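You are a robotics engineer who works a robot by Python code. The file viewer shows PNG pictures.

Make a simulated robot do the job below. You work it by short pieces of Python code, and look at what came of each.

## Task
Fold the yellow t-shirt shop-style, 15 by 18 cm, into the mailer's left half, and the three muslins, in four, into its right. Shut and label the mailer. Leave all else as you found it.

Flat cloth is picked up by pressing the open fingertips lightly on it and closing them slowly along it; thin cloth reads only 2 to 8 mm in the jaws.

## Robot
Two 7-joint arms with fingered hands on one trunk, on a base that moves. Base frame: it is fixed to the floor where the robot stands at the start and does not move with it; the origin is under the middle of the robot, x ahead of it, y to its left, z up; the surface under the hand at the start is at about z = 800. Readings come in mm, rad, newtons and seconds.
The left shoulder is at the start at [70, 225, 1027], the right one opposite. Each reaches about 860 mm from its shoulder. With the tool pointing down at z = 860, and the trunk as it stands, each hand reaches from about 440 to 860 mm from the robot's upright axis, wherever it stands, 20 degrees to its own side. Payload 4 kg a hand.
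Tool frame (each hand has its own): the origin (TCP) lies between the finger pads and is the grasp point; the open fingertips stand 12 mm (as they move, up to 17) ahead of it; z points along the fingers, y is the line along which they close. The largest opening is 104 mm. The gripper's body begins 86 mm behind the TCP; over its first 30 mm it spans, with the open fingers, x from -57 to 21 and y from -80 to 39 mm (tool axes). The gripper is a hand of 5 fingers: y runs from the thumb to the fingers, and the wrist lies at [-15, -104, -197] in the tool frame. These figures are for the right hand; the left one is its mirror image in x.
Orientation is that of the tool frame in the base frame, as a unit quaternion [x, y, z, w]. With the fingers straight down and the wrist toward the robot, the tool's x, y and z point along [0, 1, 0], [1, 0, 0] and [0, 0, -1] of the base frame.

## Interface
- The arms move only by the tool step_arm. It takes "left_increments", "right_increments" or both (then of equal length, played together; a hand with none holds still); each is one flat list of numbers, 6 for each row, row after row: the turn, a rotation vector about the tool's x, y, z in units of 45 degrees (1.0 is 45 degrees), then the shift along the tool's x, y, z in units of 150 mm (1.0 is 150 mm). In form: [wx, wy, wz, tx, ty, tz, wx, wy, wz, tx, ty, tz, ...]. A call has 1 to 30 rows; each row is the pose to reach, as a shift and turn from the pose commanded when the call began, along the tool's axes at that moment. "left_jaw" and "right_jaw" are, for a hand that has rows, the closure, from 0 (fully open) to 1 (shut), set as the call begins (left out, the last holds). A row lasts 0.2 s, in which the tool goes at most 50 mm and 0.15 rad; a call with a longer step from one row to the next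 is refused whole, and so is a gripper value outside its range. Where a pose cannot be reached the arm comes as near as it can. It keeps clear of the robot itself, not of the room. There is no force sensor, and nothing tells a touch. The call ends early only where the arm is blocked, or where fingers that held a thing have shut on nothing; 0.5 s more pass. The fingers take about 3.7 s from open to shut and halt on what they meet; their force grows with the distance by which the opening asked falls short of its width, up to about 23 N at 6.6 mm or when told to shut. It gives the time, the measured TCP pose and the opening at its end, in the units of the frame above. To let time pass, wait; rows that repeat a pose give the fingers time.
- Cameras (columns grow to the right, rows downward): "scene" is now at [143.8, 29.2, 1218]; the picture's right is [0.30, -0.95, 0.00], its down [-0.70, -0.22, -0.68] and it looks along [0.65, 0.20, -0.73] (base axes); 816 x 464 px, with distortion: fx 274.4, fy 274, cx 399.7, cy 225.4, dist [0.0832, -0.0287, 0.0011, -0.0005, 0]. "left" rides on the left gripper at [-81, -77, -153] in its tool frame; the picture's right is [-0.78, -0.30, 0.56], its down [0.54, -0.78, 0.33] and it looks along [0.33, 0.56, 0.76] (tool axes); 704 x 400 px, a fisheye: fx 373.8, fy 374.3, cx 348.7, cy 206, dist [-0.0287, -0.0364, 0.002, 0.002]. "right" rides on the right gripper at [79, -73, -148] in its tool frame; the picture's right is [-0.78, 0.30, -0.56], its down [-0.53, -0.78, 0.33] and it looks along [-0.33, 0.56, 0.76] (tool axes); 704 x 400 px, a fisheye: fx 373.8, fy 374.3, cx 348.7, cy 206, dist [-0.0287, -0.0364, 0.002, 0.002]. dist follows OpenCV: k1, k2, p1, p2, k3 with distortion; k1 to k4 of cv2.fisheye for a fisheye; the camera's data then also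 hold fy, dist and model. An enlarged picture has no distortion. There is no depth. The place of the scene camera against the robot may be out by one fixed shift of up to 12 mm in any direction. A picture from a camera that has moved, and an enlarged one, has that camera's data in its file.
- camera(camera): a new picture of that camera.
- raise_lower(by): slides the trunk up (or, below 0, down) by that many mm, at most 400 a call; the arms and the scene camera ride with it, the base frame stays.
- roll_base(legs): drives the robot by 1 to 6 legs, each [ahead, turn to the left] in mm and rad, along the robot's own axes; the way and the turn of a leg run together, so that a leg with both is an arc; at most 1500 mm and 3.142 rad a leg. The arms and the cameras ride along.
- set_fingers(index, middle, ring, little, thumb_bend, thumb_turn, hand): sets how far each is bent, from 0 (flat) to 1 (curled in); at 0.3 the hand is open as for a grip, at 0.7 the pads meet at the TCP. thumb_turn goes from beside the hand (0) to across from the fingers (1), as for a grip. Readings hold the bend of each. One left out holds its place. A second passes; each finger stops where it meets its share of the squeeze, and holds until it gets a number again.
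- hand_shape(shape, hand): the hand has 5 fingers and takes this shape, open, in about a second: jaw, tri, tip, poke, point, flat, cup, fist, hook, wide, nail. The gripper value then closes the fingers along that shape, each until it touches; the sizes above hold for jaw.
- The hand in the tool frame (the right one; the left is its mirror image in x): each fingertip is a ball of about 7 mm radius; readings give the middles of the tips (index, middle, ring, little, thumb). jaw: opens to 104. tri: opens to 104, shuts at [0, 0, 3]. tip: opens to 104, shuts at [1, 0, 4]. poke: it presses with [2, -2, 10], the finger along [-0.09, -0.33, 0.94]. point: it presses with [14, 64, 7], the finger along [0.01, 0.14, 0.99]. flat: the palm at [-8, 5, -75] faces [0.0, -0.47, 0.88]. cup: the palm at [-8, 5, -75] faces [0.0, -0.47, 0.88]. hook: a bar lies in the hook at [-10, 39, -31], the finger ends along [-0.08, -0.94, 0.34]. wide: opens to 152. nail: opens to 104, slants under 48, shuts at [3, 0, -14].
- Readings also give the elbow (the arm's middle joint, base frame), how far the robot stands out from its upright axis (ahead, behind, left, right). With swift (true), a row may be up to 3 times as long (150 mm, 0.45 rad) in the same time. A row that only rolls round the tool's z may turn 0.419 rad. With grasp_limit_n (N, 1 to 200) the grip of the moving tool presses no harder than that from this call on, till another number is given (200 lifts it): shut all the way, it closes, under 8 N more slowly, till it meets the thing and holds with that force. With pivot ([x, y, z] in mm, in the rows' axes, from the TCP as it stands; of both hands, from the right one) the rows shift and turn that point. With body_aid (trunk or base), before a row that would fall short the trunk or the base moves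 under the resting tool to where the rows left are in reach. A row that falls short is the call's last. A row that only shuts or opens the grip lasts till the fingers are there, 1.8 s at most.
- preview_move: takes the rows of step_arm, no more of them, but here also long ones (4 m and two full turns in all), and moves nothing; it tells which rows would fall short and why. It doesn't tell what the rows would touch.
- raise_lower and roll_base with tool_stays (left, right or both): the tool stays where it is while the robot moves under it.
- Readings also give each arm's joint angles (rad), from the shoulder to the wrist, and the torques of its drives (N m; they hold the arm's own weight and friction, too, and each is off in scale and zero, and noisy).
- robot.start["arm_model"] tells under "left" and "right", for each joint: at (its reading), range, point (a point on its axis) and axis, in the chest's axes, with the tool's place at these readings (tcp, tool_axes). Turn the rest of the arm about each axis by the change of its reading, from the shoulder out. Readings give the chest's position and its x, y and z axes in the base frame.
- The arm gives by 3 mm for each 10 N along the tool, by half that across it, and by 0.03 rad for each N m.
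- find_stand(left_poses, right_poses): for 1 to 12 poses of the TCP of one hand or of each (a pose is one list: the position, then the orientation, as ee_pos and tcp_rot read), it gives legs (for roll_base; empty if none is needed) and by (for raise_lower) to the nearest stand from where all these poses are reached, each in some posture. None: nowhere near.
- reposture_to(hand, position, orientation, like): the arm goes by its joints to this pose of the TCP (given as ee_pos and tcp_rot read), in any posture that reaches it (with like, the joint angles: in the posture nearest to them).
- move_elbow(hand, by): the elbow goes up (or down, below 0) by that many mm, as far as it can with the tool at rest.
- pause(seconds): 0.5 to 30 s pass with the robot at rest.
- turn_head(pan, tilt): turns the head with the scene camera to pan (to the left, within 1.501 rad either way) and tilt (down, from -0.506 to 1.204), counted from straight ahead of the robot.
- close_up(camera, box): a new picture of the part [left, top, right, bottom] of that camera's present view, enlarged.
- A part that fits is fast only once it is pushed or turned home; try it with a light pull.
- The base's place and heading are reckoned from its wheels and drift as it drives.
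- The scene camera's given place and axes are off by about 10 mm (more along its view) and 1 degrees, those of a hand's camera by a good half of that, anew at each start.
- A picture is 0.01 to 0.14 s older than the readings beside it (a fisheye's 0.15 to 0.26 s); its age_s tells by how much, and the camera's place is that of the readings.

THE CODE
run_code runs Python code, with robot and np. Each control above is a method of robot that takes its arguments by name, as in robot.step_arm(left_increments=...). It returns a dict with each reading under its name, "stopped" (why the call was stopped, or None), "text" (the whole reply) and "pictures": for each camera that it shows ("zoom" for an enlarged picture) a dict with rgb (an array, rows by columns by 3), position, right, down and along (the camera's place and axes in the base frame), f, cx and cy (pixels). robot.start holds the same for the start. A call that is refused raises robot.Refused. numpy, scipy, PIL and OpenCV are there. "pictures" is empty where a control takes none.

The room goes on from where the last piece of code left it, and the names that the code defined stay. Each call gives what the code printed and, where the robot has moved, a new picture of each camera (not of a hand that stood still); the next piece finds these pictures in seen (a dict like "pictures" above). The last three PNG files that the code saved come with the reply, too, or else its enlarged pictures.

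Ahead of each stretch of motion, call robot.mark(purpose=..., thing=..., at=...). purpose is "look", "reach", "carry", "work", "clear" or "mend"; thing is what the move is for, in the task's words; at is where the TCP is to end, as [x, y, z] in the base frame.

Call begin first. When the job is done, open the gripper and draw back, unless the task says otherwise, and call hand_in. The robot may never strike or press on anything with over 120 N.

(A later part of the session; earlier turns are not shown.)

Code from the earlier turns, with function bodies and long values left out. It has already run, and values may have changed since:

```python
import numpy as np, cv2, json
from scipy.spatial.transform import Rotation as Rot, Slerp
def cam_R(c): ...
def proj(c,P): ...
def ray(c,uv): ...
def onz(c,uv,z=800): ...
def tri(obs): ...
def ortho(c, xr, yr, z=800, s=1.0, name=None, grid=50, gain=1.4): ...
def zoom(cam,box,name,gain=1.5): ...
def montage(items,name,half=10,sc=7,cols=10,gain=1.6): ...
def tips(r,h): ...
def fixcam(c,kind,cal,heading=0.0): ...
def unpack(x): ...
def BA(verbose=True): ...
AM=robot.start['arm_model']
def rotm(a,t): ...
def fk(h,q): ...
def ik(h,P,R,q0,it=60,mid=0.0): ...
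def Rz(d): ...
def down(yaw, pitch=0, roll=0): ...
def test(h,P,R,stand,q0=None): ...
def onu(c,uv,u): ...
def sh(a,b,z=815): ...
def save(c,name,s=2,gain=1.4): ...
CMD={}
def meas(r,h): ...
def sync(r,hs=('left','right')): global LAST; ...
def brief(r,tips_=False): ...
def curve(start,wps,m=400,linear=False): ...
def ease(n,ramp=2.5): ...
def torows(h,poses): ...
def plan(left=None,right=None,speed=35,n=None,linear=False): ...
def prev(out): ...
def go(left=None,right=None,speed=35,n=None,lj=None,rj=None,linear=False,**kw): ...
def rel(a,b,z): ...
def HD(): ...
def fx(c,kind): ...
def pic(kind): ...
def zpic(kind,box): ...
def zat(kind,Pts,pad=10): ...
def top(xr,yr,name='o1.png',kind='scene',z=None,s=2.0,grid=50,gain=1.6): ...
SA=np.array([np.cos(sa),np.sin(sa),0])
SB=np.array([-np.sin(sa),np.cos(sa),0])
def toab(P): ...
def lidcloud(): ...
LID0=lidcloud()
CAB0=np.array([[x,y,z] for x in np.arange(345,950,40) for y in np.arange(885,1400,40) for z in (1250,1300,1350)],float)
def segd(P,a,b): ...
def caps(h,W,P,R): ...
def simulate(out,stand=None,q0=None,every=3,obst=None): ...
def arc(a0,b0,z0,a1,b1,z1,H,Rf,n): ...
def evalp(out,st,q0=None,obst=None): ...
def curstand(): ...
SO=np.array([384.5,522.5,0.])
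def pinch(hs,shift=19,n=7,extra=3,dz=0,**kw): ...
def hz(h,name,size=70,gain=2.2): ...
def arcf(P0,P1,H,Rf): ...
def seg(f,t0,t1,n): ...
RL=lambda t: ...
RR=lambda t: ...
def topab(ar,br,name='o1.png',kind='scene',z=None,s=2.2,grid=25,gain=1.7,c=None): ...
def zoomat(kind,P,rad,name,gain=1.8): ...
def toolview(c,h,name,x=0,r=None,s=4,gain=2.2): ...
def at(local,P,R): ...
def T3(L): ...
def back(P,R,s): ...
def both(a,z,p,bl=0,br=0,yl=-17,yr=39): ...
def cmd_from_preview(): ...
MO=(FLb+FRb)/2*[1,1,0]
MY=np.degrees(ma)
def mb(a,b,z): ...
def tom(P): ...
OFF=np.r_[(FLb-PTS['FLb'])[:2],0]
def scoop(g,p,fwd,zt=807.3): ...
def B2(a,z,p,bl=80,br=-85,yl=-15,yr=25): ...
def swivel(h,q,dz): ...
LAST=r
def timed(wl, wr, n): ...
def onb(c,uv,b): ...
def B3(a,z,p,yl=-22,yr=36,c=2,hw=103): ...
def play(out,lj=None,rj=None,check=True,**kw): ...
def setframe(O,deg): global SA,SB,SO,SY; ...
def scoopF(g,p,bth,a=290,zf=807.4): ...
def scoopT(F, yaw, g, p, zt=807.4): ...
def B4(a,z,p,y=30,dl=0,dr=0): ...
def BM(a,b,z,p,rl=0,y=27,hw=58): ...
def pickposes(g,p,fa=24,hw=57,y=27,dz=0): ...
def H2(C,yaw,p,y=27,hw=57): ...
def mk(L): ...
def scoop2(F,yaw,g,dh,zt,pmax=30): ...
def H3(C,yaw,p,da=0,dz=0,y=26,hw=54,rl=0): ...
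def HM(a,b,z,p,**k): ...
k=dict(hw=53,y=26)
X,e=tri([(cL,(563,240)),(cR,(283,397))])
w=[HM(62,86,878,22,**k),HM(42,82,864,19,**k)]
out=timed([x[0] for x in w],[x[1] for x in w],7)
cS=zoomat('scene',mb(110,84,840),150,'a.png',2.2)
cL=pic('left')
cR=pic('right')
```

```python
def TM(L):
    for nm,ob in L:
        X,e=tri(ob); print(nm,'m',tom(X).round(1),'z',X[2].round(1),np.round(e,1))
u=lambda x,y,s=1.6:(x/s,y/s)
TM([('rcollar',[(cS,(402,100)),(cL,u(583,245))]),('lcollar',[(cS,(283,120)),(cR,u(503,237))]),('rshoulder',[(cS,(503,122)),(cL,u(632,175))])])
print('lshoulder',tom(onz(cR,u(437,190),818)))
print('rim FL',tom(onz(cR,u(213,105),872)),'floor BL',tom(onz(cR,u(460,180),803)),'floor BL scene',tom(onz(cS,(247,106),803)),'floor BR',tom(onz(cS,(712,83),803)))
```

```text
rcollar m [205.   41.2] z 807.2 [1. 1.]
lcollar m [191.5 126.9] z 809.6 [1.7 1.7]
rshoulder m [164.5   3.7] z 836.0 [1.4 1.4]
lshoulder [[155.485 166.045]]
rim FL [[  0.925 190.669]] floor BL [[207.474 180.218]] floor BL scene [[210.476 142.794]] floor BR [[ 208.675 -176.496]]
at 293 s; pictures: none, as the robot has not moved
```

```python
robot.mark(purpose='clear',thing='yellow t-shirt',at=list(map(float,mb(0,200,950))))
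hold={h:[CMD[h]]*3 for h in CMD}
wl=[HM(40,82,885,20,**k)[0],(mb(20,175,935),down(MY-30,26)),(mb(0,260,950),down(MY-34,28))]
wr=[HM(40,82,885,20,**k)[1],(mb(20,25,935),down(MY+28,26)),(mb(10,10,950),down(MY+30,24))]
o2=timed(wl,wr,9); out={h:hold[h]+o2[h] for h in hold}
print(evalp(out,curstand())[:2])
r=play(out,lj=0.72,rj=0.72)
cS=zoomat('scene',mb(110,84,830),140,'a.png',2.2); cL=zoomat('left',mb(110,84,820),130,'b.png',2.2); cR=zoomat('right',mb(110,84,820),130,'c.png',2.2)
```

```text
({'left': [0, (0.1, 2), (15, 'fing-lid')], 'right': [0, (0.41, 1), (25, 'fing-lid')]}, (16, 'cam-cam'))
t=296.5 stopped=None base=[43.5, 528.0, -0.046] chest z=1235.6
 left: [414.3 370.  951. ] err [0.2 0.9 1. ] rot err 0.3 w=28.3 q=[ 0.81  0.1  -1.64  2.12 -0.29 -1.62  1.3 ] elbow=[368.0, 752.0, 1008.0]
 right: [450.7 121.2 950.5] err [ 0.2 -0.4  0.5] rot err 0.3 w=30.1 q=[-0.83  1.13  0.6   1.96  2.07 -0.64 -1.05] elbow=[10.0, 1.0, 1136.0]
  >> left joints allow a turn about the tool's z of: [1.92, -0.698] | right joints allow a turn about the tool's z of: [0.349, -2.793]
at 296 s; pictures: scene, right, left, a.png, b.png, c.png
```

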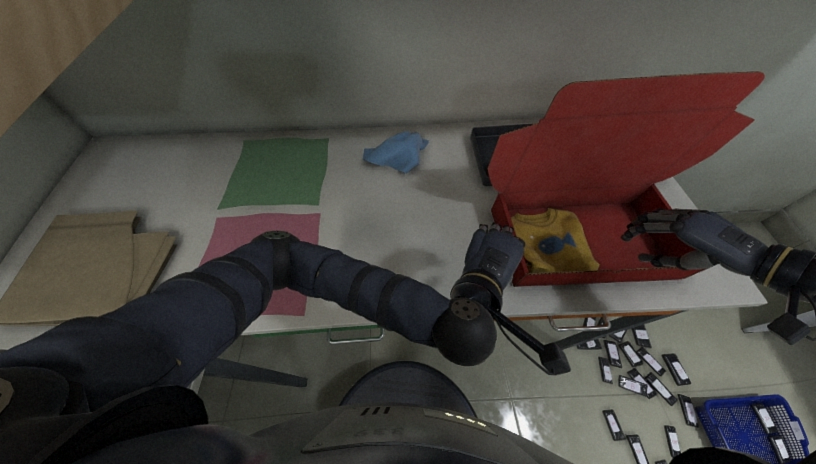

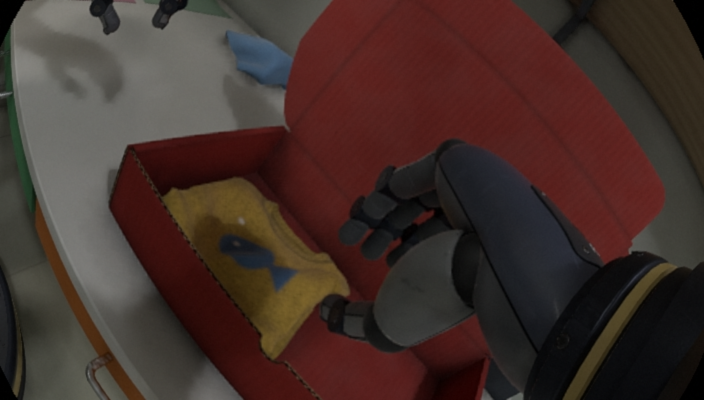

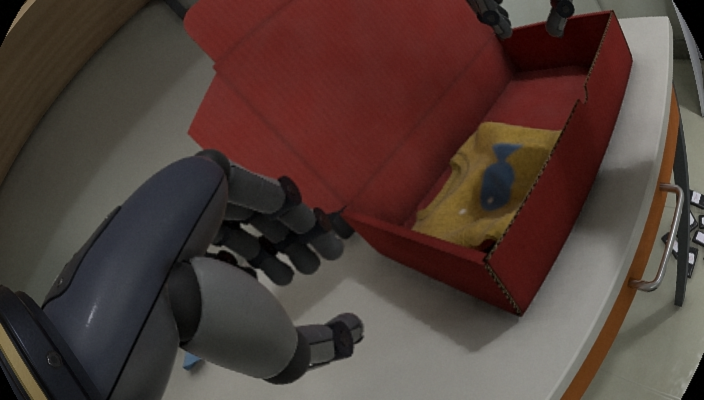

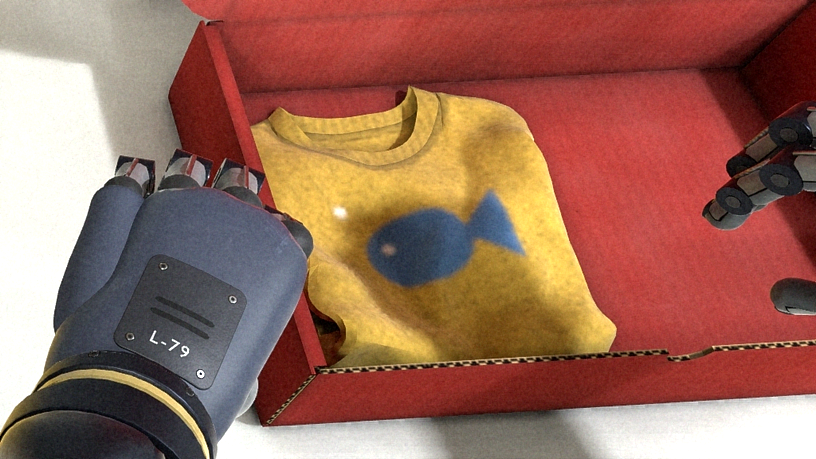

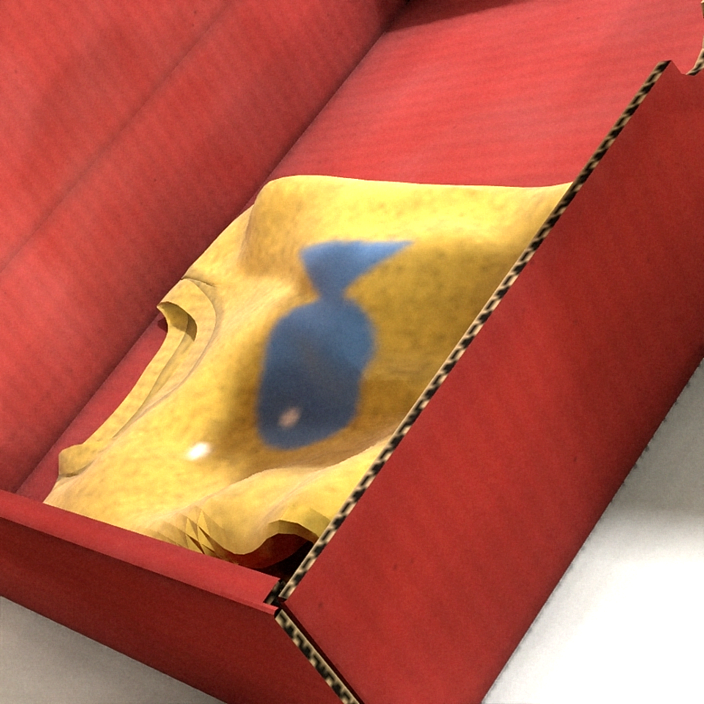

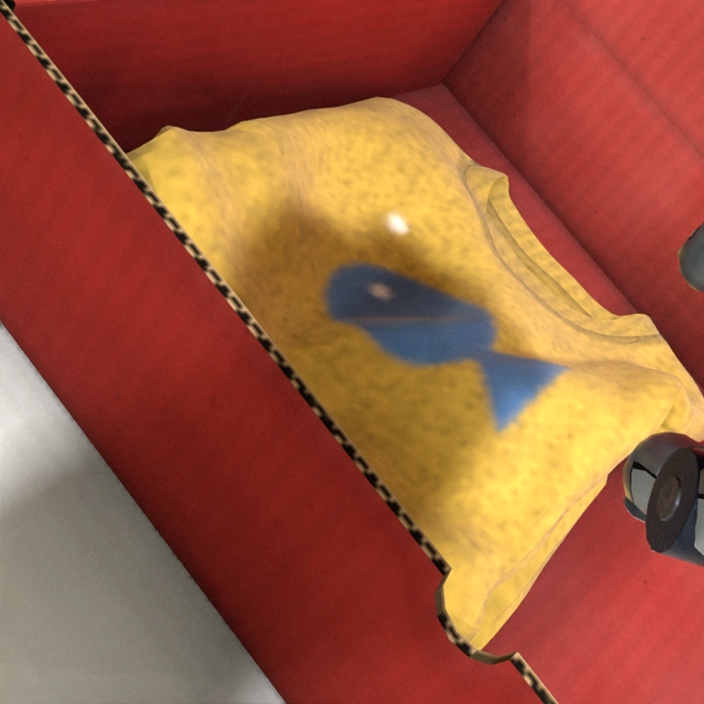

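```python
TM([('eye',[(cS,(388,249)),(cL,(289,417)),(cR,(379,290))]),('bubble',[(cS,(340,212)),(cL,(199,451)),(cR,(398,224))]),
('tail1',[(cS,(491,189)),(cL,(301,248)),(cR,(569,368))]),('tail2',[(cS,(526,255)),(cL,(414,241)),(cR,(500,431))]),
('frontR',[(cS,(616,335)),(cR,(478,648))]),('notchL',[(cS,(343,322)),(cL,(278,520)),(cR,(170,127))]),
('lcollar',[(cS,(279,108)),(cL,(60,452)),(cR,(507,176))]),('rcollar',[(cS,(409,86)),(cL,(158,304)),(cR,(645,315))]),
('rimFL',[(cS,(316,371)),(cL,(278,608))]),('rsh',[(cS,(532,137)),(cL,(268,181))])])
def topm(ar,br,name='a.png',z=815,kind='scene',s=2.2,c=None,gain=2.0):
    global SO,SA,SB,SY
    old=(SO.copy(),SY); setframe(MO*[1,1,0],MY)
    try: topab(ar,br,name,kind=kind,z=z,s=s,gain=gain,c=c)
    finally: setframe(*old)
topm((-10,240),(-60,200),'a.png',z=820)
topm((-10,240),(-60,200),'b.png',z=820,kind='right')
```

```text
eye m [87.5 97.8] z 818.9 [1.4 0.8 0.6]
bubble m [113.1 117. ] z 818.8 [1.3 1.2 0.2]
tail1 m [111.7  39.5] z 837.9 [1.1 0.3 0.7]
tail2 m [70.5 36. ] z 837.2 [1.1 1.  0.4]
frontR m [28.6 -4. ] z 824.4 [1. 1.]
notchL m [ 32.9 153.2] z 851.6 [1.2 1.3 0.6]
lcollar m [193.9 124.8] z 807.7 [0.8 0.7 0.1]
rcollar m [202.2  42.9] z 810.2 [1.7 0.4 1.3]
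rimFL m [ -1.  184.9] z 871.4 [1.4 1.4]
rsh m [139.7  11.2] z 847.2 [1.6 1.6]
at 296 s; pictures: a.png, b.png
```

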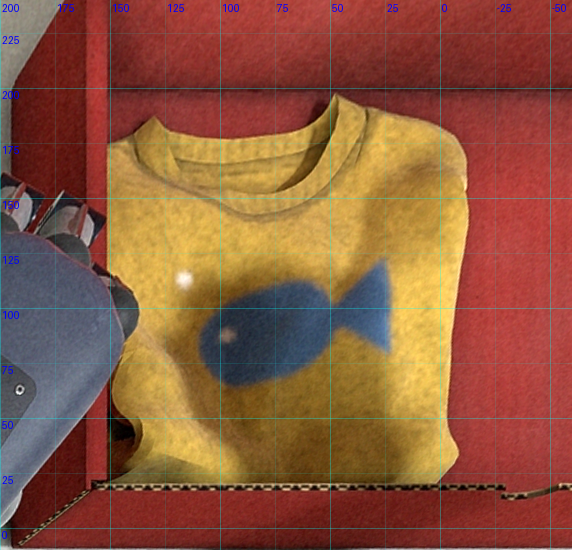

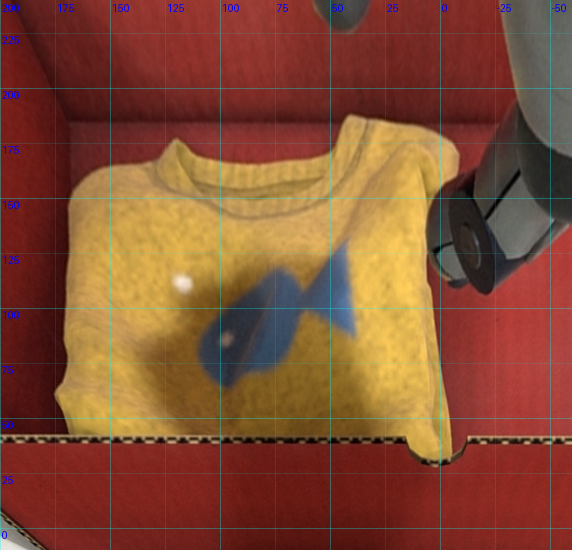

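```python
st0=curstand(); print(st0, LAST.get('trunk travel'), LAST['text'][-600:])
setframe(np.array([333,762,0.]),4.4)
def tryst(L,hds=(-3,10,20,30),dx=(0,),dz=(0,)):
    for d in dx:
      for z in dz:
        for hd in hds:
            q0={'left':[0.4,0.66,-0.94,1.97,0.06,-1.26,1.09],'right':[0.83,0.31,-1.18,1.38,0.94,-0.78,-0.1]}
            print(d,z,hd,evalp(mk(L),(st0[0]+d,st0[1],hd,st0[3]+z),q0)[:2])
for yy in (80,60):
    L=[((sh(254,3,850),down(SY-yy,0)),(sh(18,3,850),down(SY+yy,0))),((sh(254,3,811),down(SY-yy,-2)),(sh(18,3,811),down(SY+yy,2)))]
    print('yaw',yy); tryst(L)
L=[(((690,440,840),down(-75,-10)),((455,430,840),down(85,10))),(((690,570,950),down(-75,10)),((455,560,950),down(85,-5))),(((690,700,820),down(-75,25)),((455,690,820),down(85,-20)))]
L=[tuple((np.array(P,float),R) for P,R in x) for x in L]
print('W'); tryst(L)
```

```text
(48.5, 528.4, np.float64(-2.5791475002834177), 1235.6) None [-0.4, -23.6, 3.0]]
right_joint angles: [-0.827, 1.133, 0.604, 1.958, 2.07, -0.641, -1.052]
right_joint torques: [3.34, 9.45, 6.71, 2.85, 0.68, 0.63, 0.06]
right_elbow: [10.0, 1.0, 1136.0]
left joints allow a turn about the tool's z of: [1.92, -0.698]
right joints allow a turn about the tool's z of: [0.349, -2.793]
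trunk travel left (down, up): [-731.0, 209.0]
robot x, y, heading: [43.5, 528.0, -0.046]
stands out: [470.0, 270.0, 310.0, 600.0]
chest position: [48.5, 528.4, 1235.6]
chest axes: [[0.999, -0.045, -0.0001], [0.045, 0.999, 0.0002], [0.0001, -0.0002, 1.0]]
head pan, tilt: [0.099, 1.0]
yaw 80
0 0 -3 ({'left': [0, (1.04, 6), (72, 'upper-cab')], 'right': [0, (0.26, 2), (103, 'upper-lid')]}, (90, 'cam-palm'))
0 0 10 ({'left': [0, (0.93, 6), (97, 'upper-cab')], 'right': [0, (0.47, 2), (74, 'upper-lid')]}, (90, 'cam-palm'))
0 0 20 ({'left': [0, (0.69, 2), (104, 'upper-cab')], 'right': [0, (0.62, 4), (63, 'upper-lid')]}, (90, 'cam-palm'))
0 0 30 ({'left': [0, (0.31, 2), (97, 'upper-cab')], 'right': [0, (0.49, 4), (65, 'upper-lid')]}, (90, 'cam-palm'))
yaw 60
0 0 -3 ({'left': [0, (0.89, 4), (81, 'upper-cab')], 'right': [0, (0.24, 2), (110, 'upper-lid')]}, (68, 'cam-palm'))
0 0 10 ({'left': [0, (1.08, 2), (112, 'upper-cab')], 'right': [0, (0.42, 2), (77, 'upper-lid')]}, (68, 'cam-palm'))
0 0 20 ({'left': [0, (0.8, 2), (122, 'fore-cab')], 'right': [0, (0.57, 2), (59, 'upper-lid')]}, (68, 'cam-palm'))
0 0 30 ({'left': [0, (0.5, 2), (121, 'fore-cab')], 'right': [0, (0.46, 4), (53, 'upper-lid')]}, (68, 'cam-palm'))
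W
0 0 -3 ({'left': [0, (0.26, 2), (65, 'palm-lid')], 'right': [0, (0.24, 2), (51, 'wrist-lid')]}, (71, 'cam-palm'))
0 0 10 ({'left': [1741, (0.02, 2), (65, 'palm-lid')], 'right': [0, (0.41, 4), (51, 'wrist-lid')]}, (53, 'wrist-wrist'))
0 0 20 ({'left': [337, (0.02, 2), (65, 'palm-lid')], 'right': [0, (0.26, 4), (51, 'wrist-lid')]}, (58, 'fore-wrist'))
0 0 30 ({'left': [507, (0.02, 2), (65, 'palm-lid')], 'right': [0, (0.13, 4), (51, 'wrist-lid')]}, (53, 'fore-wrist'))
at 296 s; pictures: none, as the robot has not moved
```

```python
A=lambda *v: np.array(v,float)
wl=[(A(480,480,955),down(-35,20)),(A(565,660,935),down(-60,8)),(A(586,770,885),down(SY-80,0)),(sh(254,3,850),down(SY-80,-2))]
wr=[(A(470,230,965),down(45,20)),(A(450,450,955),down(65,10)),(A(385,670,905),down(SY+76,4)),(sh(18,3,850),down(SY+80,2))]
out=timed(wl,wr,24)
simulate(out)
print(prev(out))
```

```text
2 | l e0 m0.29(q4) elb[ 371.  819. 1022.] clr 126 upper-cab | r e0 m0.47(q4) elb[  37.   -6. 1133.] clr 82 fing-lid | arms 193 cam-upper
 5 | l e0 m0.25(q4) elb[ 362.  923. 1078.] clr 77 upper-cab | r e0 m0.35(q4) elb[ 105.  -25. 1176.] clr 93 fing-lid | arms 201 palm-palm
 8 | l e0 m0.39(q4) elb[ 333.  994. 1147.] clr 40 upper-cab | r e0 m0.27(q4) elb[ 162.   14. 1079.] clr 88 fing-lid | arms 186 palm-palm
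11 | l e0 m0.61(q4) elb[ 321. 1015. 1187.] clr 8 upper-cab | r e0 m0.28(q4) elb[ 238.   81. 1025.] clr 141 palm-lid | arms 164 palm-palm
14 | l e0 m0.77(q4) elb[ 308. 1022. 1181.] clr 19 upper-cab | r e0 m0.34(q4) elb[287. 157. 997.] clr 135 upper-lid | arms 145 palm-palm
17 | l e0 m0.92(q4) elb[ 308. 1020. 1169.] clr 30 upper-cab | r e0 m0.49(q4) elb[313. 236. 985.] clr 102 upper-lid | arms 127 cam-palm
20 | l e0 m0.94(q5) elb[ 310. 1015. 1158.] clr 39 upper-cab | r e0 m0.40(q2) elb[320. 310. 982.] clr 92 upper-lid | arms 95 cam-palm
23 | l e0 m0.96(q5) elb[ 311. 1011. 1149.] clr 46 upper-cab | r e0 m0.28(q2) elb[315. 352. 983.] clr 105 upper-lid | arms 91 cam-palm
every row is in reach
left fingertips at the last pose, as now bent (base frame): [[587.0, 763.0, 847.0], [604.0, 766.0, 847.0], [620.0, 770.0, 851.0], [634.0, 771.0, 864.0], [582.0, 807.0, 849.0]]
right fingertips at the last pose, as now bent (base frame): [[346.0, 789.0, 847.0], [363.0, 787.0, 847.0], [380.0, 786.0, 851.0], [395.0, 786.0, 863.0], [348.0, 744.0, 847.0]]
at 296 s; pictures: scene
```

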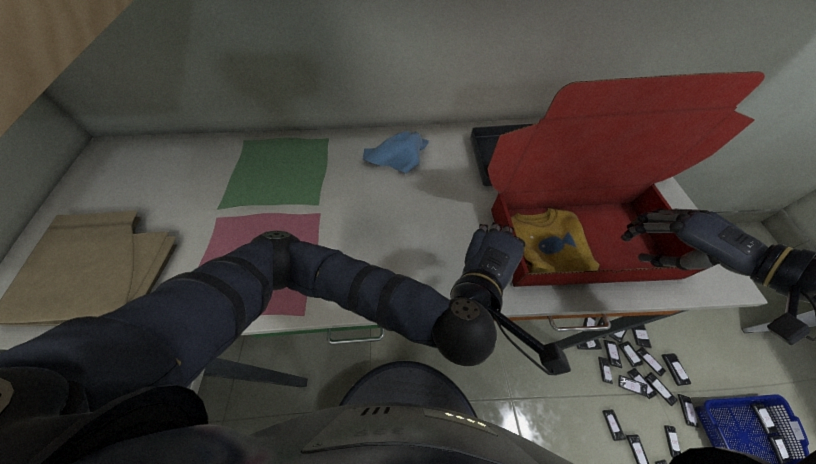

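```python
wl=[(A(490,470,935),down(-26,24)),(A(565,640,895),down(-35,16)),(A(584,755,868),down(SY-50,6)),(sh(256,8,845),down(SY-55,0))]
wr=[(A(470,230,965),down(45,20)),(A(450,450,950),down(60,10)),(A(385,660,900),down(SY+62,4)),(sh(16,6,845),down(SY+65,2))]
out=timed(wl,wr,24)
simulate(out)
print(prev(out))
```

```text
2 | l e0 m0.34(q4) elb[ 365.  808. 1012.] clr 127 fing-lid | r e0 m0.47(q4) elb[  38.   -6. 1134.] clr 82 fing-lid | arms 199 cam-upper
 5 | l e0 m0.31(q4) elb[ 353.  894. 1041.] clr 104 upper-cab | r e0 m0.34(q4) elb[ 105.  -25. 1175.] clr 92 fing-lid | arms 194 palm-palm
 8 | l e0 m0.36(q4) elb[ 327.  968. 1086.] clr 81 upper-cab | r e0 m0.24(q4) elb[ 160.   16. 1075.] clr 87 fing-lid | arms 170 cam-palm
11 | l e0 m0.46(q4) elb[ 303. 1008. 1126.] clr 67 upper-cab | r e0 m0.25(q4) elb[ 231.   85. 1017.] clr 142 palm-lid | arms 132 cam-palm
14 | l e0 m0.57(q4) elb[ 293. 1027. 1162.] clr 43 upper-cab | r e0 m0.30(q4) elb[273. 164. 984.] clr 138 upper-lid | arms 93 cam-palm
17 | l e0 m0.69(q4) elb[ 292. 1033. 1186.] clr 24 upper-cab | r e0 m0.44(q4) elb[292. 244. 966.] clr 106 upper-lid | arms 62 cam-palm
20 | l e0 m0.81(q4) elb[ 292. 1032. 1182.] clr 27 upper-cab | r e0 m0.38(q2) elb[294. 318. 963.] clr 100 upper-lid | arms 54 cam-palm
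23 | l e0 m0.88(q3) elb[ 295. 1029. 1175.] clr 32 upper-cab | r e0 m0.26(q2) elb[290. 360. 966.] clr 116 upper-lid | arms 70 cam-palm
every row is in reach
left fingertips at the last pose, as now bent (base frame): [[598.0, 770.0, 842.0], [612.0, 780.0, 842.0], [625.0, 790.0, 846.0], [637.0, 798.0, 859.0], [575.0, 808.0, 843.0]]
right fingertips at the last pose, as now bent (base frame): [[350.0, 792.0, 842.0], [366.0, 786.0, 842.0], [382.0, 780.0, 846.0], [397.0, 776.0, 858.0], [340.0, 748.0, 842.0]]
at 296 s; pictures: scene
```

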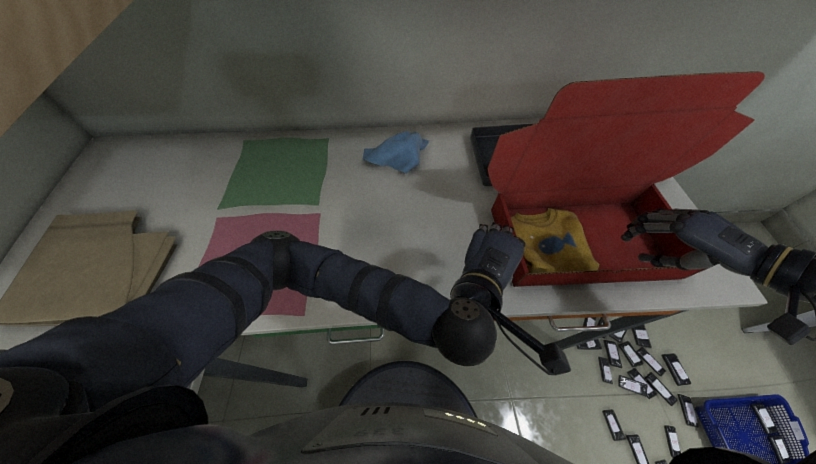

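```python
robot.mark(purpose='reach',thing='pink muslin',at=[586.,788.,811.])
out=timed(wl[:2],wr[:2],14)
r=play(out)
top((280,960),(430,1130),'a.png',z=801,s=1.4)
```

```text
t=299.9 stopped=None base=[43.5, 527.9, -0.046] chest z=1236.3
 left: [566.  640.3 896.2] err [1.  0.3 1.2] rot err 0.2 w=28.3 q=[ 1.05  1.   -1.56  2.05  0.34 -0.63  1.02] elbow=[311.0, 1008.0, 1139.0]
 right: [450.3 448.1 950.5] err [ 0.3 -1.9  0.5] rot err 0.5 w=30.1 q=[-1.07  2.56  0.52  2.26  2.87  0.3  -1.13] elbow=[355.0, 116.0, 1357.0]
  >> left joints allow a turn about the tool's z of: [0.698, -2.269] | right joints allow a turn about the tool's z of: [0.0, -0.698]
at 300 s; pictures: scene, right, left, a.png
```

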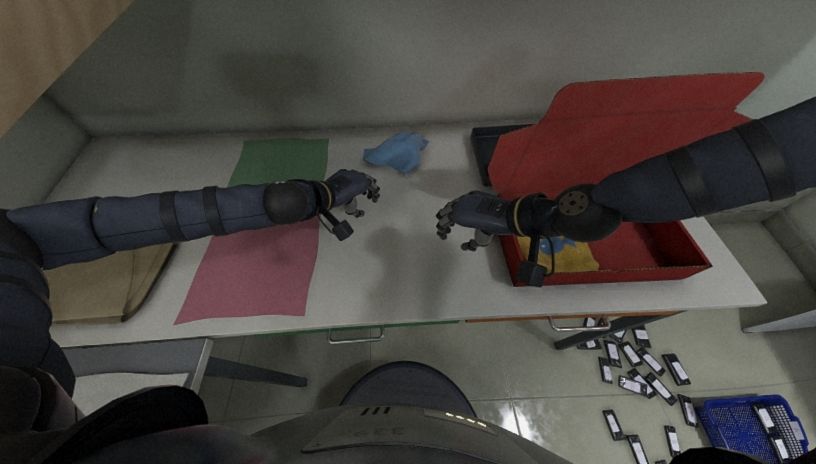

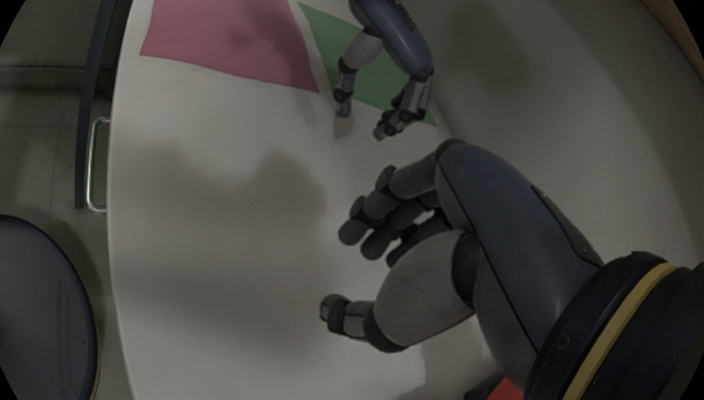

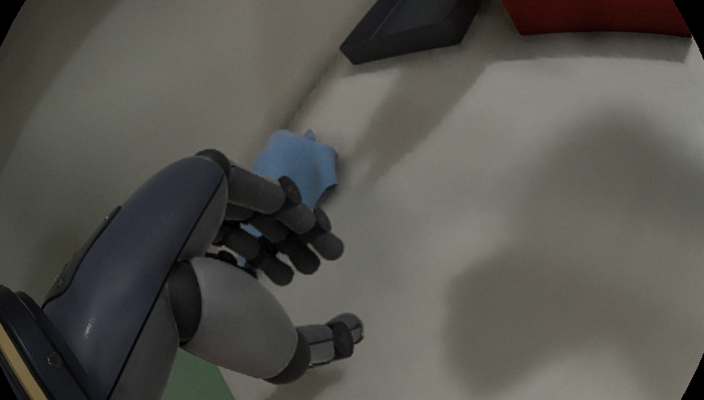

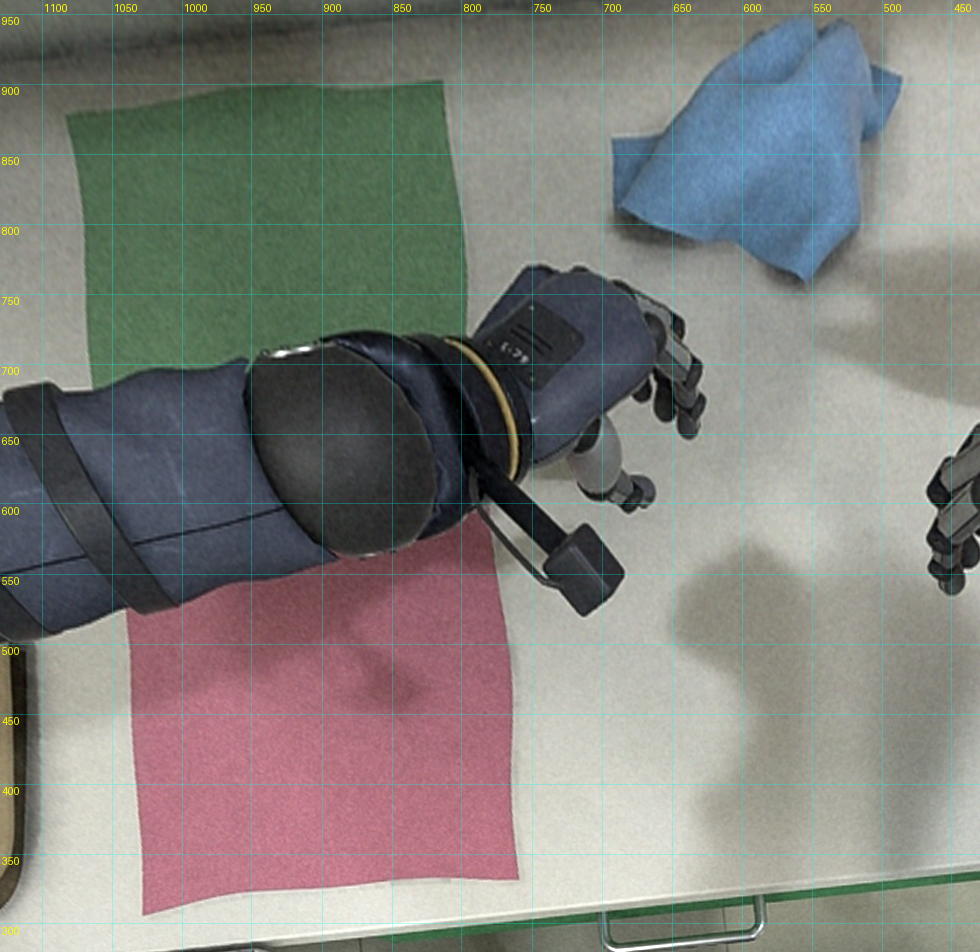

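```python
for h,dz in (('left',-130),('right',-340)):
    print(h,np.round(swivel(h,LAST[h+'_joint angles'],dz),2))
r=robot.move_elbow(hand='left',by=-130); LAST=r; brief(r)
r=robot.move_elbow(hand='right',by=-340); LAST=r; brief(r)
wl=[(A(584,750,870),down(SY-55,6)),(sh(256,6,842),down(SY-65,0))]
wr=[(A(390,650,900),down(SY+64,4)),(sh(17,3,842),down(SY+70,1))]
out=timed(wl,wr,14)
simulate(out)
print(prev(out))
```

```text
left [ 0.35  0.77 -0.67  2.05  0.56 -0.87  0.32]
right [-1.    2.55  0.42  2.27  2.56  0.36 -0.76]
t=301.6 stopped=None base=[43.5, 527.9, -0.046] chest z=1236.3
 left: [565.9 640.2 896.3] err [0.9 0.2 1.3] rot err 0.2 w=28.3 q=[ 0.35  0.76 -0.66  2.05  0.57 -0.87  0.32] elbow=[237.0, 965.0, 1009.0]
 right: [449.6 447.8 950.1] err [-0.4 -2.2  0.1] rot err 0.6 w=30.1 q=[-1.07  2.56  0.52  2.26  2.87  0.3  -1.13] elbow=[355.0, 116.0, 1356.0]
t=302.1 stopped=None base=[43.5, 527.9, -0.046] chest z=1236.2
 left: [565.9 640.1 896.2] err [0.9 0.1 1.2] rot err 0.2 w=28.3 q=[ 0.35  0.76 -0.67  2.05  0.56 -0.87  0.32] elbow=[237.0, 965.0, 1010.0]
 right: [449.6 447.9 949.9] err [-0.4 -2.1 -0.1] rot err 0.6 w=30.1 q=[-1.07  2.56  0.52  2.26  2.87  0.3  -1.13] elbow=[355.0, 116.0, 1356.0]
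  >> right hand out of reach, approached as far as the arm can: row 1
 2 | l e0 m0.52(q4) elb[ 240.  990. 1038.] clr 136 upper-cab | r e74 m0.02(q2) elb[ 351.  112. 1359.] clr 174 wrist-lid | arms 114 cam-palm
 5 | l e0 m0.66(q4) elb[ 245. 1011. 1070.] clr 124 upper-cab | r e163 m0.02(q2) elb[ 360.  113. 1340.] clr 193 wrist-lid | arms 85 cam-palm
 8 | l e0 m0.79(q4) elb[ 252. 1014. 1081.] clr 117 upper-cab | r e279 m0.02(q1) elb[ 360.  115. 1343.] clr 214 wrist-lid | arms 64 cam-palm
11 | l e0 m0.93(q4) elb[ 262. 1008. 1079.] clr 113 upper-cab | r e694 m0.02(q1) elb[ 358.  120. 1357.] clr 269 wrist-cab | arms 69 cam-palm
13 | l e0 m0.96(q4) elb[ 266. 1006. 1078.] clr 112 upper-cab | r e835 m0.02(q1) elb[ 353.  119. 1365.] clr 253 wrist-cab | arms 76 cam-palm
right hand would fall short: row 1, 2, 3, 4, 5, 6, 7, 8, 9, 10, 11, 12, 13, 14 (row 1: joint 2, 5 at its end (1 is at the shoulder); short by 8.0 mm and 0.017 rad; another posture of the arm reaches the last pose; with body_aid the robot looks for a place from which the rows are in reach)
left fingertips at the last pose, as now bent (base frame): [[594.0, 767.0, 839.0], [610.0, 774.0, 839.0], [624.0, 782.0, 843.0], [638.0, 787.0, 856.0], [578.0, 808.0, 840.0]]
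right fingertips at the last pose, as now bent (base frame): [[349.0, 789.0, 839.0], [366.0, 785.0, 839.0], [382.0, 780.0, 843.0], [397.0, 778.0, 855.0], [343.0, 744.0, 839.0]]
at 302 s; pictures: scene
```

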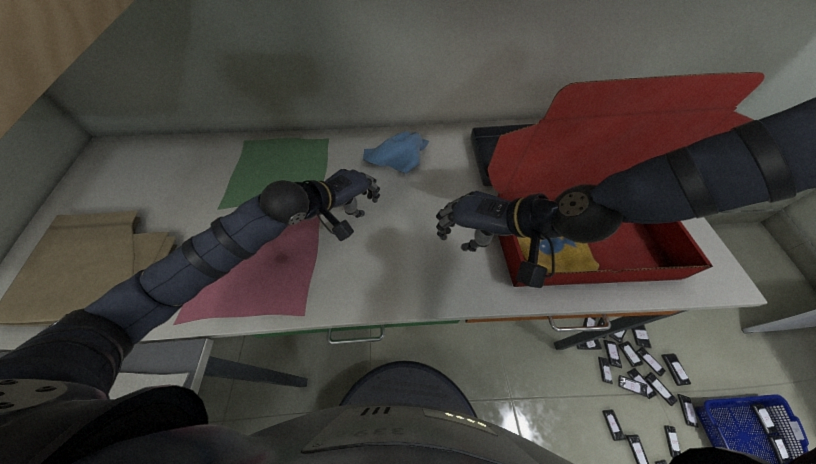

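```python
def iksol(h,P,R,q0,st=None,mid=0.0):
    st=st or curstand(); Rc=Rz(st[2]); o=np.array([st[0],st[1],st[3]])
    q,ep,er,pts=ik(h,Rc.T@(P-o),Rc.T@R,q0,it=150,mid=mid); return q,ep,er,pts@Rc.T+o
def jointpath(h,q1,q0=None,n=10):
    st=curstand(); Rc=Rz(st[2]); o=np.array([st[0],st[1],st[3]]); q0=np.array(q0 if q0 is not None else LAST[h+'_joint angles'])
    for t in np.linspace(0,1,n+1):
        p,R,pts,ax=fk(h,q0+(q1-q0)*t); P=Rc@p+o; W=pts@Rc.T+o; cc=caps(h,W,P,Rc@R)
        best=min((round(segd(O,a,b).min()-rr),k+'-'+nm) for k,(a,b,rr) in cc.items() for nm,O in {'lid':LID0+OFF,'cab':CAB0+OFF}.items())
        print(round(t,1),P.round(),'elb',W[3].round(),'z axis',(Rc@R)[:,2].round(2),best)
print(np.round(AM['right']['range'],2).tolist())
for Pt,Rt in [(sh(20,-10,880),down(SY+68,2)),(A(440,560,940),down(SY+60,8))]:
    q,ep,er,W=iksol('right',Pt,Rt,[0.83,0.31,-1.18,1.38,0.94,-0.78,-0.1]); print(q.round(2),ep,W[3].round()); jointpath('right',q)
```

```text
[[-1.15, 2.97], [-0.4, 2.57], [-2.57, 2.57], [0.03, 2.51], [-2.86, 2.86], [-2.01, 2.01], [-3.0, 3.0]]
[ 0.74 -0.1  -1.43  1.75  0.53 -1.22  0.35] 0.05411209404900717 [332. 342. 997.]
0.0 [449. 448. 950.] elb [ 355.  116. 1356.] z axis [ 0.08  0.16 -0.98] (140, 'palm-lid')
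0.1 [487. 345. 968.] elb [ 282.   49. 1362.] z axis [ 0.14  0.15 -0.98] (91, 'fing-lid')
0.2 [485. 261. 965.] elb [ 206.    1. 1336.] z axis [ 0.14  0.17 -0.98] (92, 'fing-lid')
0.3 [459. 215. 936.] elb [ 142.  -26. 1280.] z axis [ 0.1   0.23 -0.97] (60, 'fing-lid')
0.4 [429. 220. 887.] elb [ 101.  -28. 1202.] z axis [ 0.02  0.32 -0.95] (4, 'fing-lid')
0.5 [406. 276. 836.] elb [  92.   -7. 1117.] z axis [-0.09  0.42 -0.9 ] (-18, 'fing-lid')
0.6 [394. 369. 802.] elb [ 115.   35. 1039.] z axis [-0.21  0.47 -0.86] (-28, 'palm-lid')
0.7 [386. 478. 793.] elb [163.  97. 982.] z axis [-0.32  0.44 -0.84] (16, 'wrist-lid')
0.8 [376. 585. 807.] elb [225. 172. 955.] z axis [-0.35  0.32 -0.88] (80, 'fore-lid')
0.9 [365. 678. 837.] elb [286. 255. 961.] z axis [-0.25  0.16 -0.96] (104, 'fore-lid')
1.0 [354. 754. 880.] elb [332. 342. 997.] z axis [ 0.01  0.03 -1.  ] (102, 'upper-lid')
[ 0.8   0.51 -1.17  2.15  0.8  -1.12  0.26] 0.04085723874490714 [ 321.  147. 1035.]
0.0 [449. 448. 950.] elb [ 355.  116. 1356.] z axis [ 0.08  0.16 -0.98] (140, 'palm-lid')
0.1 [474. 370. 975.] elb [ 293.   63. 1373.] z axis [ 0.13  0.15 -0.98] (103, 'palm-lid')
0.2 [473. 307. 989.] elb [ 228.   20. 1364.] z axis [ 0.14  0.16 -0.98] (105, 'fing-lid')
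0.3 [458. 267. 987.] elb [ 170.  -10. 1332.] z axis [ 0.12  0.2  -0.97] (108, 'fing-lid')
0.4 [439. 254. 971.] elb [ 129.  -27. 1279.] z axis [ 0.08  0.25 -0.96] (88, 'fing-lid')
0.5 [425. 270. 947.] elb [ 109.  -29. 1215.] z axis [ 0.03  0.31 -0.95] (60, 'fing-lid')
0.6 [419. 310. 924.] elb [ 116.  -18. 1149.] z axis [-0.03  0.35 -0.93] (36, 'fing-lid')
0.7 [420. 367. 910.] elb [ 147.    6. 1090.] z axis [-0.08  0.36 -0.93] (52, 'fing-lid')
0.8 [426. 432. 908.] elb [ 197.   43. 1048.] z axis [-0.1   0.31 -0.94] (101, 'palm-lid')
0.9 [433. 498. 918.] elb [ 258.   91. 1029.] z axis [-0.06  0.23 -0.97] (148, 'wrist-lid')
1.0 [440. 560. 940.] elb [ 321.  147. 1035.] z axis [ 0.06  0.13 -0.99] (140, 'upper-lid')
at 302 s; pictures: none, as the robot has not moved
```

```python
for Pt,Rt in [(A(455,540,975),down(SY+58,10)),(A(470,520,990),down(SY+55,12))]:
    q,ep,er,W=iksol('right',Pt,Rt,[0.8,0.51,-1.17,2.15,0.8,-1.12,0.26]); print(q.round(2),ep,W[3].round()); jointpath('right',q)
```

```text
[ 0.85  0.57 -1.1   2.19  0.88 -1.13  0.27] 0.010630165911596535 [ 323.  129. 1053.]
0.0 [449. 448. 950.] elb [ 355.  116. 1356.] z axis [ 0.08  0.16 -0.98] (140, 'palm-lid')
0.1 [473. 374. 979.] elb [ 294.   64. 1375.] z axis [ 0.13  0.16 -0.98] (103, 'palm-lid')
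0.2 [474. 314. 997.] elb [ 229.   23. 1368.] z axis [ 0.14  0.17 -0.98] (113, 'fing-lid')
0.3 [ 461.  275. 1000.] elb [ 172.   -8. 1338.] z axis [ 0.13  0.21 -0.97] (119, 'fing-lid')
0.4 [445. 261. 989.] elb [ 130.  -25. 1288.] z axis [ 0.1   0.26 -0.96] (107, 'fing-lid')
0.5 [433. 274. 971.] elb [ 111.  -30. 1226.] z axis [ 0.05  0.32 -0.95] (86, 'fing-lid')
0.6 [428. 309. 953.] elb [ 118.  -21. 1162.] z axis [ 0.    0.36 -0.93] (65, 'fing-lid')
0.7 [432. 360. 942.] elb [ 148.   -0. 1105.] z axis [-0.04  0.37 -0.93] (70, 'fing-lid')
0.8 [439. 420. 941.] elb [ 198.   33. 1064.] z axis [-0.06  0.33 -0.94] (113, 'fing-lid')
0.9 [448. 481. 953.] elb [ 260.   76. 1046.] z axis [-0.03  0.25 -0.97] (145, 'palm-lid')
1.0 [455. 540. 975.] elb [ 323.  129. 1053.] z axis [ 0.08  0.15 -0.98] (155, 'upper-lid')
[ 0.85  0.63 -1.05  2.21  0.9  -1.1   0.28] 0.033222648836413855 [ 315.  111. 1061.]
0.0 [449. 448. 950.] elb [ 355.  116. 1356.] z axis [ 0.08  0.16 -0.98] (140, 'palm-lid')
0.1 [474. 377. 980.] elb [ 295.   66. 1376.] z axis [ 0.13  0.16 -0.98] (103, 'palm-lid')
0.2 [ 476.  318. 1000.] elb [ 232.   25. 1371.] z axis [ 0.15  0.17 -0.97] (112, 'palm-lid')
0.3 [ 464.  279. 1006.] elb [ 175.   -5. 1343.] z axis [ 0.14  0.2  -0.97] (125, 'fing-lid')
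0.4 [450. 263. 999.] elb [ 133.  -24. 1296.] z axis [ 0.12  0.26 -0.96] (118, 'fing-lid')
0.5 [439. 272. 983.] elb [ 113.  -30. 1237.] z axis [ 0.08  0.31 -0.95] (99, 'fing-lid')
0.6 [436. 302. 967.] elb [ 117.  -24. 1174.] z axis [ 0.03  0.35 -0.94] (80, 'fing-lid')
0.7 [440. 348. 957.] elb [ 145.   -6. 1118.] z axis [-0.    0.36 -0.93] (78, 'fing-lid')
0.8 [450. 403. 956.] elb [ 192.   23. 1077.] z axis [-0.02  0.33 -0.94] (110, 'fing-lid')
0.9 [460. 462. 968.] elb [ 252.   63. 1057.] z axis [ 0.01  0.27 -0.96] (127, 'palm-lid')
1.0 [470. 520. 990.] elb [ 315.  111. 1061.] z axis [ 0.11  0.18 -0.98] (159, 'wrist-lid')
at 302 s; pictures: none, as the robot has not moved
```

```python
robot.mark(purpose='reach',thing='pink muslin',at=[586.,788.,811.])
r=go(left=[(A(582,745,872),down(SY-55,6)),(sh(256,6,842),down(SY-65,0))],speed=28)
Pt,Rt=A(455,540,975),down(SY+58,10); q,ep,er,W=iksol('right',Pt,Rt,[0.8,0.51,-1.17,2.15,0.8,-1.12,0.26])
robot.mark(purpose='reach',thing='pink muslin',at=[350.,766.,811.])
r=robot.reposture_to(hand='right',position=list(map(float,Pt)),orientation=list(map(float,Rot.from_matrix(Rt).as_quat())),like=list(map(float,q))); sync(r,('right',)); brief(r)
out=plan(right=[(A(390,680,900),down(SY+66,4)),(sh(17,3,842),down(SY+70,1))],speed=30)
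out['left']=[CMD['left']]*len(out['right'])
print(evalp(out,curstand())[:2]); print(prev({'right':out['right']}))
```

```text
t=304.2 stopped=None base=[43.5, 527.9, -0.046] chest z=1236.2
 left: [588.9 787.9 842.7] err [1.1 0.3 0.7] rot err 0.4 w=28.3 q=[ 0.6   0.95 -0.78  1.55  1.5  -0.97 -0.76] elbow=[265.0, 1005.0, 1077.0]
 right: [450.  448.1 949.8] err [ 0.  -1.9 -0.2] rot err 0.6 w=30.1 q=[-1.07  2.56  0.52  2.26  2.87  0.3  -1.13] elbow=[355.0, 116.0, 1356.0]
  >> left joints allow a turn about the tool's z of: [2.443, -2.967]
t=308.4 stopped=None base=[43.5, 527.9, -0.046] chest z=1236.6
 left: [589.3 788.1 843.1] err [1.5 0.5 1.1] rot err 0.4 w=28.3 q=[ 0.6   0.95 -0.78  1.55  1.5  -0.97 -0.76] elbow=[265.0, 1005.0, 1077.0]
 right: [454.8 540.3 974.8] err [0. 0. 0.] rot err 0.0 w=30.1 q=[ 0.83  0.56 -1.09  2.2   0.87 -1.14  0.26] elbow=[321.0, 130.0, 1050.0]
({'right': [0, (0.28, 2), (95, 'upper-lid')], 'left': [0, (0.96, 4), (112, 'upper-cab')]}, (67, 'cam-palm'))
every row is in reach
right fingertips at the last pose, as now bent (base frame): [[350.0, 788.0, 838.0], [366.0, 784.0, 838.0], [383.0, 779.0, 842.0], [398.0, 777.0, 854.0], [344.0, 743.0, 838.0]]
at 308 s; pictures: scene, right, left
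```

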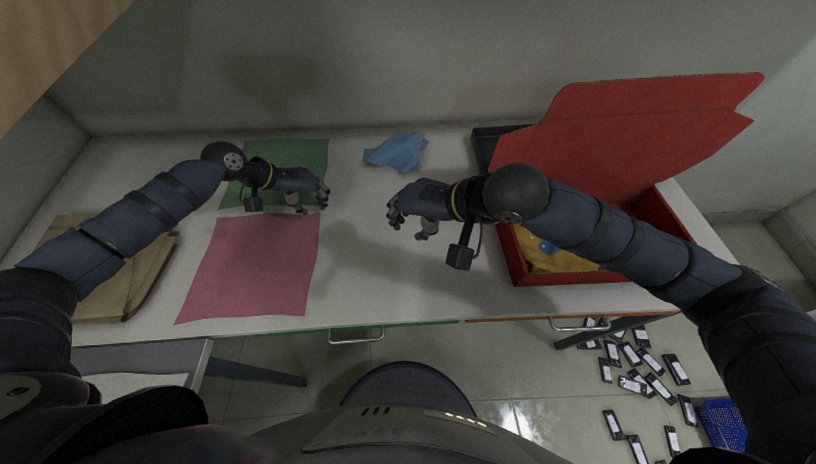

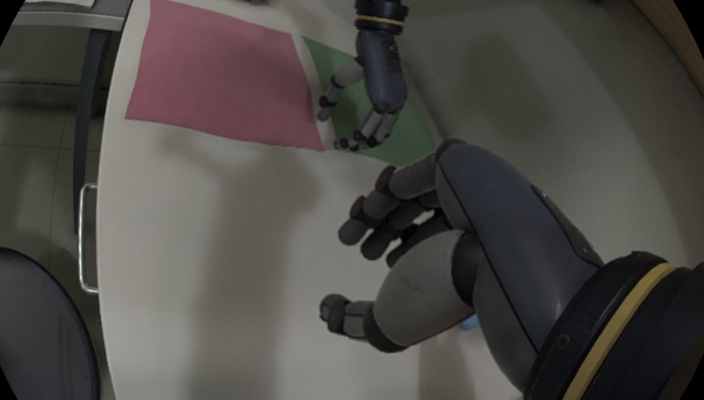

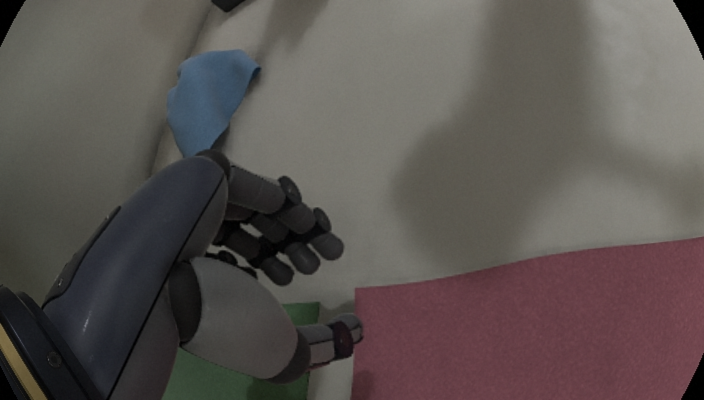

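```python
cL=pic('left'); cR=pic('right'); cS=pic('scene')
print('FR',onz(cL,(355,288),801),onz(cR,(324,150),801),onz(cS,(319.5,213.5),801))
print('NR',onz(cR,(126,118),801),onz(cS,(305,316),801))
print('FL',onz(cR,(291,33),801),onz(cS,(217,217),801),'NL',onz(cS,(173.5,324),801))
print('green NR',onz(cL,(319,302),801))
```

```text
FR [[602.723 781.675 801.   ]] [[601.381 790.296 801.   ]] [[603.352 784.518 801.   ]]
NR [[331.27  766.197 801.   ]] [[332.257 758.316 801.   ]]
FL [[ 577.375 1062.567  801.   ]] [[ 580.553 1050.688  801.   ]] NL [[ 308.694 1028.288  801.   ]]
green NR [[629.164 791.973 801.   ]]
at 308 s; pictures: none, as the robot has not moved
```

```python
def edgepose(Q,yaw,g,p,inner,zt=806.6):
    s=1 if inner=='F' else -1
    R=down(yaw,s*p); return at([0,s*g,3.6],[Q[0],Q[1],zt+2*g*np.sin(np.radians(p))],R)
setframe(A(332,762,0),4.3)
QL=sh(250,22); QR=sh(22,22); yl=SY-72; yr=SY+72
eL=edgepose(QL,yl,22,1,'T'); eR=edgepose(QR,yr,22,1,'F')
out=plan(right=[(A(390,680,900),down(SY+66,4)),(eR[0]+[0,-4,28],eR[1]),eR],speed=28)
n=len(out['right']); ol=plan(left=[(eL[0]+[0,0,14],eL[1]),eL],n=6)['left']; out['left']=[CMD['left']]*(n-6)+ol
r=play(out,tips_=True)
hz('left','a.png'); hz('right','b.png');
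```

```text
t=311.5 stopped=None base=[43.5, 527.9, -0.046] chest z=1236.5
 left: [589.5 782.3 812.7] err [1.5 0.  2.1] rot err 0.1 w=28.3 q=[ 0.61  0.88 -0.81  1.44  1.53 -1.02 -0.95] elbow=[278.0, 988.0, 1063.0]
    tips [[-6.4, 21.4, 4.4], [11.2, 22.0, 3.3], [28.1, 21.8, 0.5], [41.5, 23.5, -12.6], [-1.0, -23.1, 2.9]] bend [0.59, 0.58, 0.59, 0.59, 0.59, 1.0]
 right: [346.6 763.3 812.5] err [-0.5 -0.9  1.9] rot err 0.2 w=30.4 q=[ 0.74 -0.1  -1.56  1.58  0.55 -1.02  0.31] elbow=[330.0, 345.0, 996.0]
    tips [[5.7, 21.6, 4.4], [-10.8, 21.8, 4.2], [-28.1, 22.2, 0.2], [-42.9, 24.2, -12.5], [0.5, -21.6, 3.3]] bend [0.59, 0.59, 0.59, 0.59, 0.58, 1.0]
  >> left joints allow a turn about the tool's z of: [2.269, -2.618] | right joints allow a turn about the tool's z of: [0.524, -1.047]
at 311 s; pictures: scene, right, left, a.png, b.png
```

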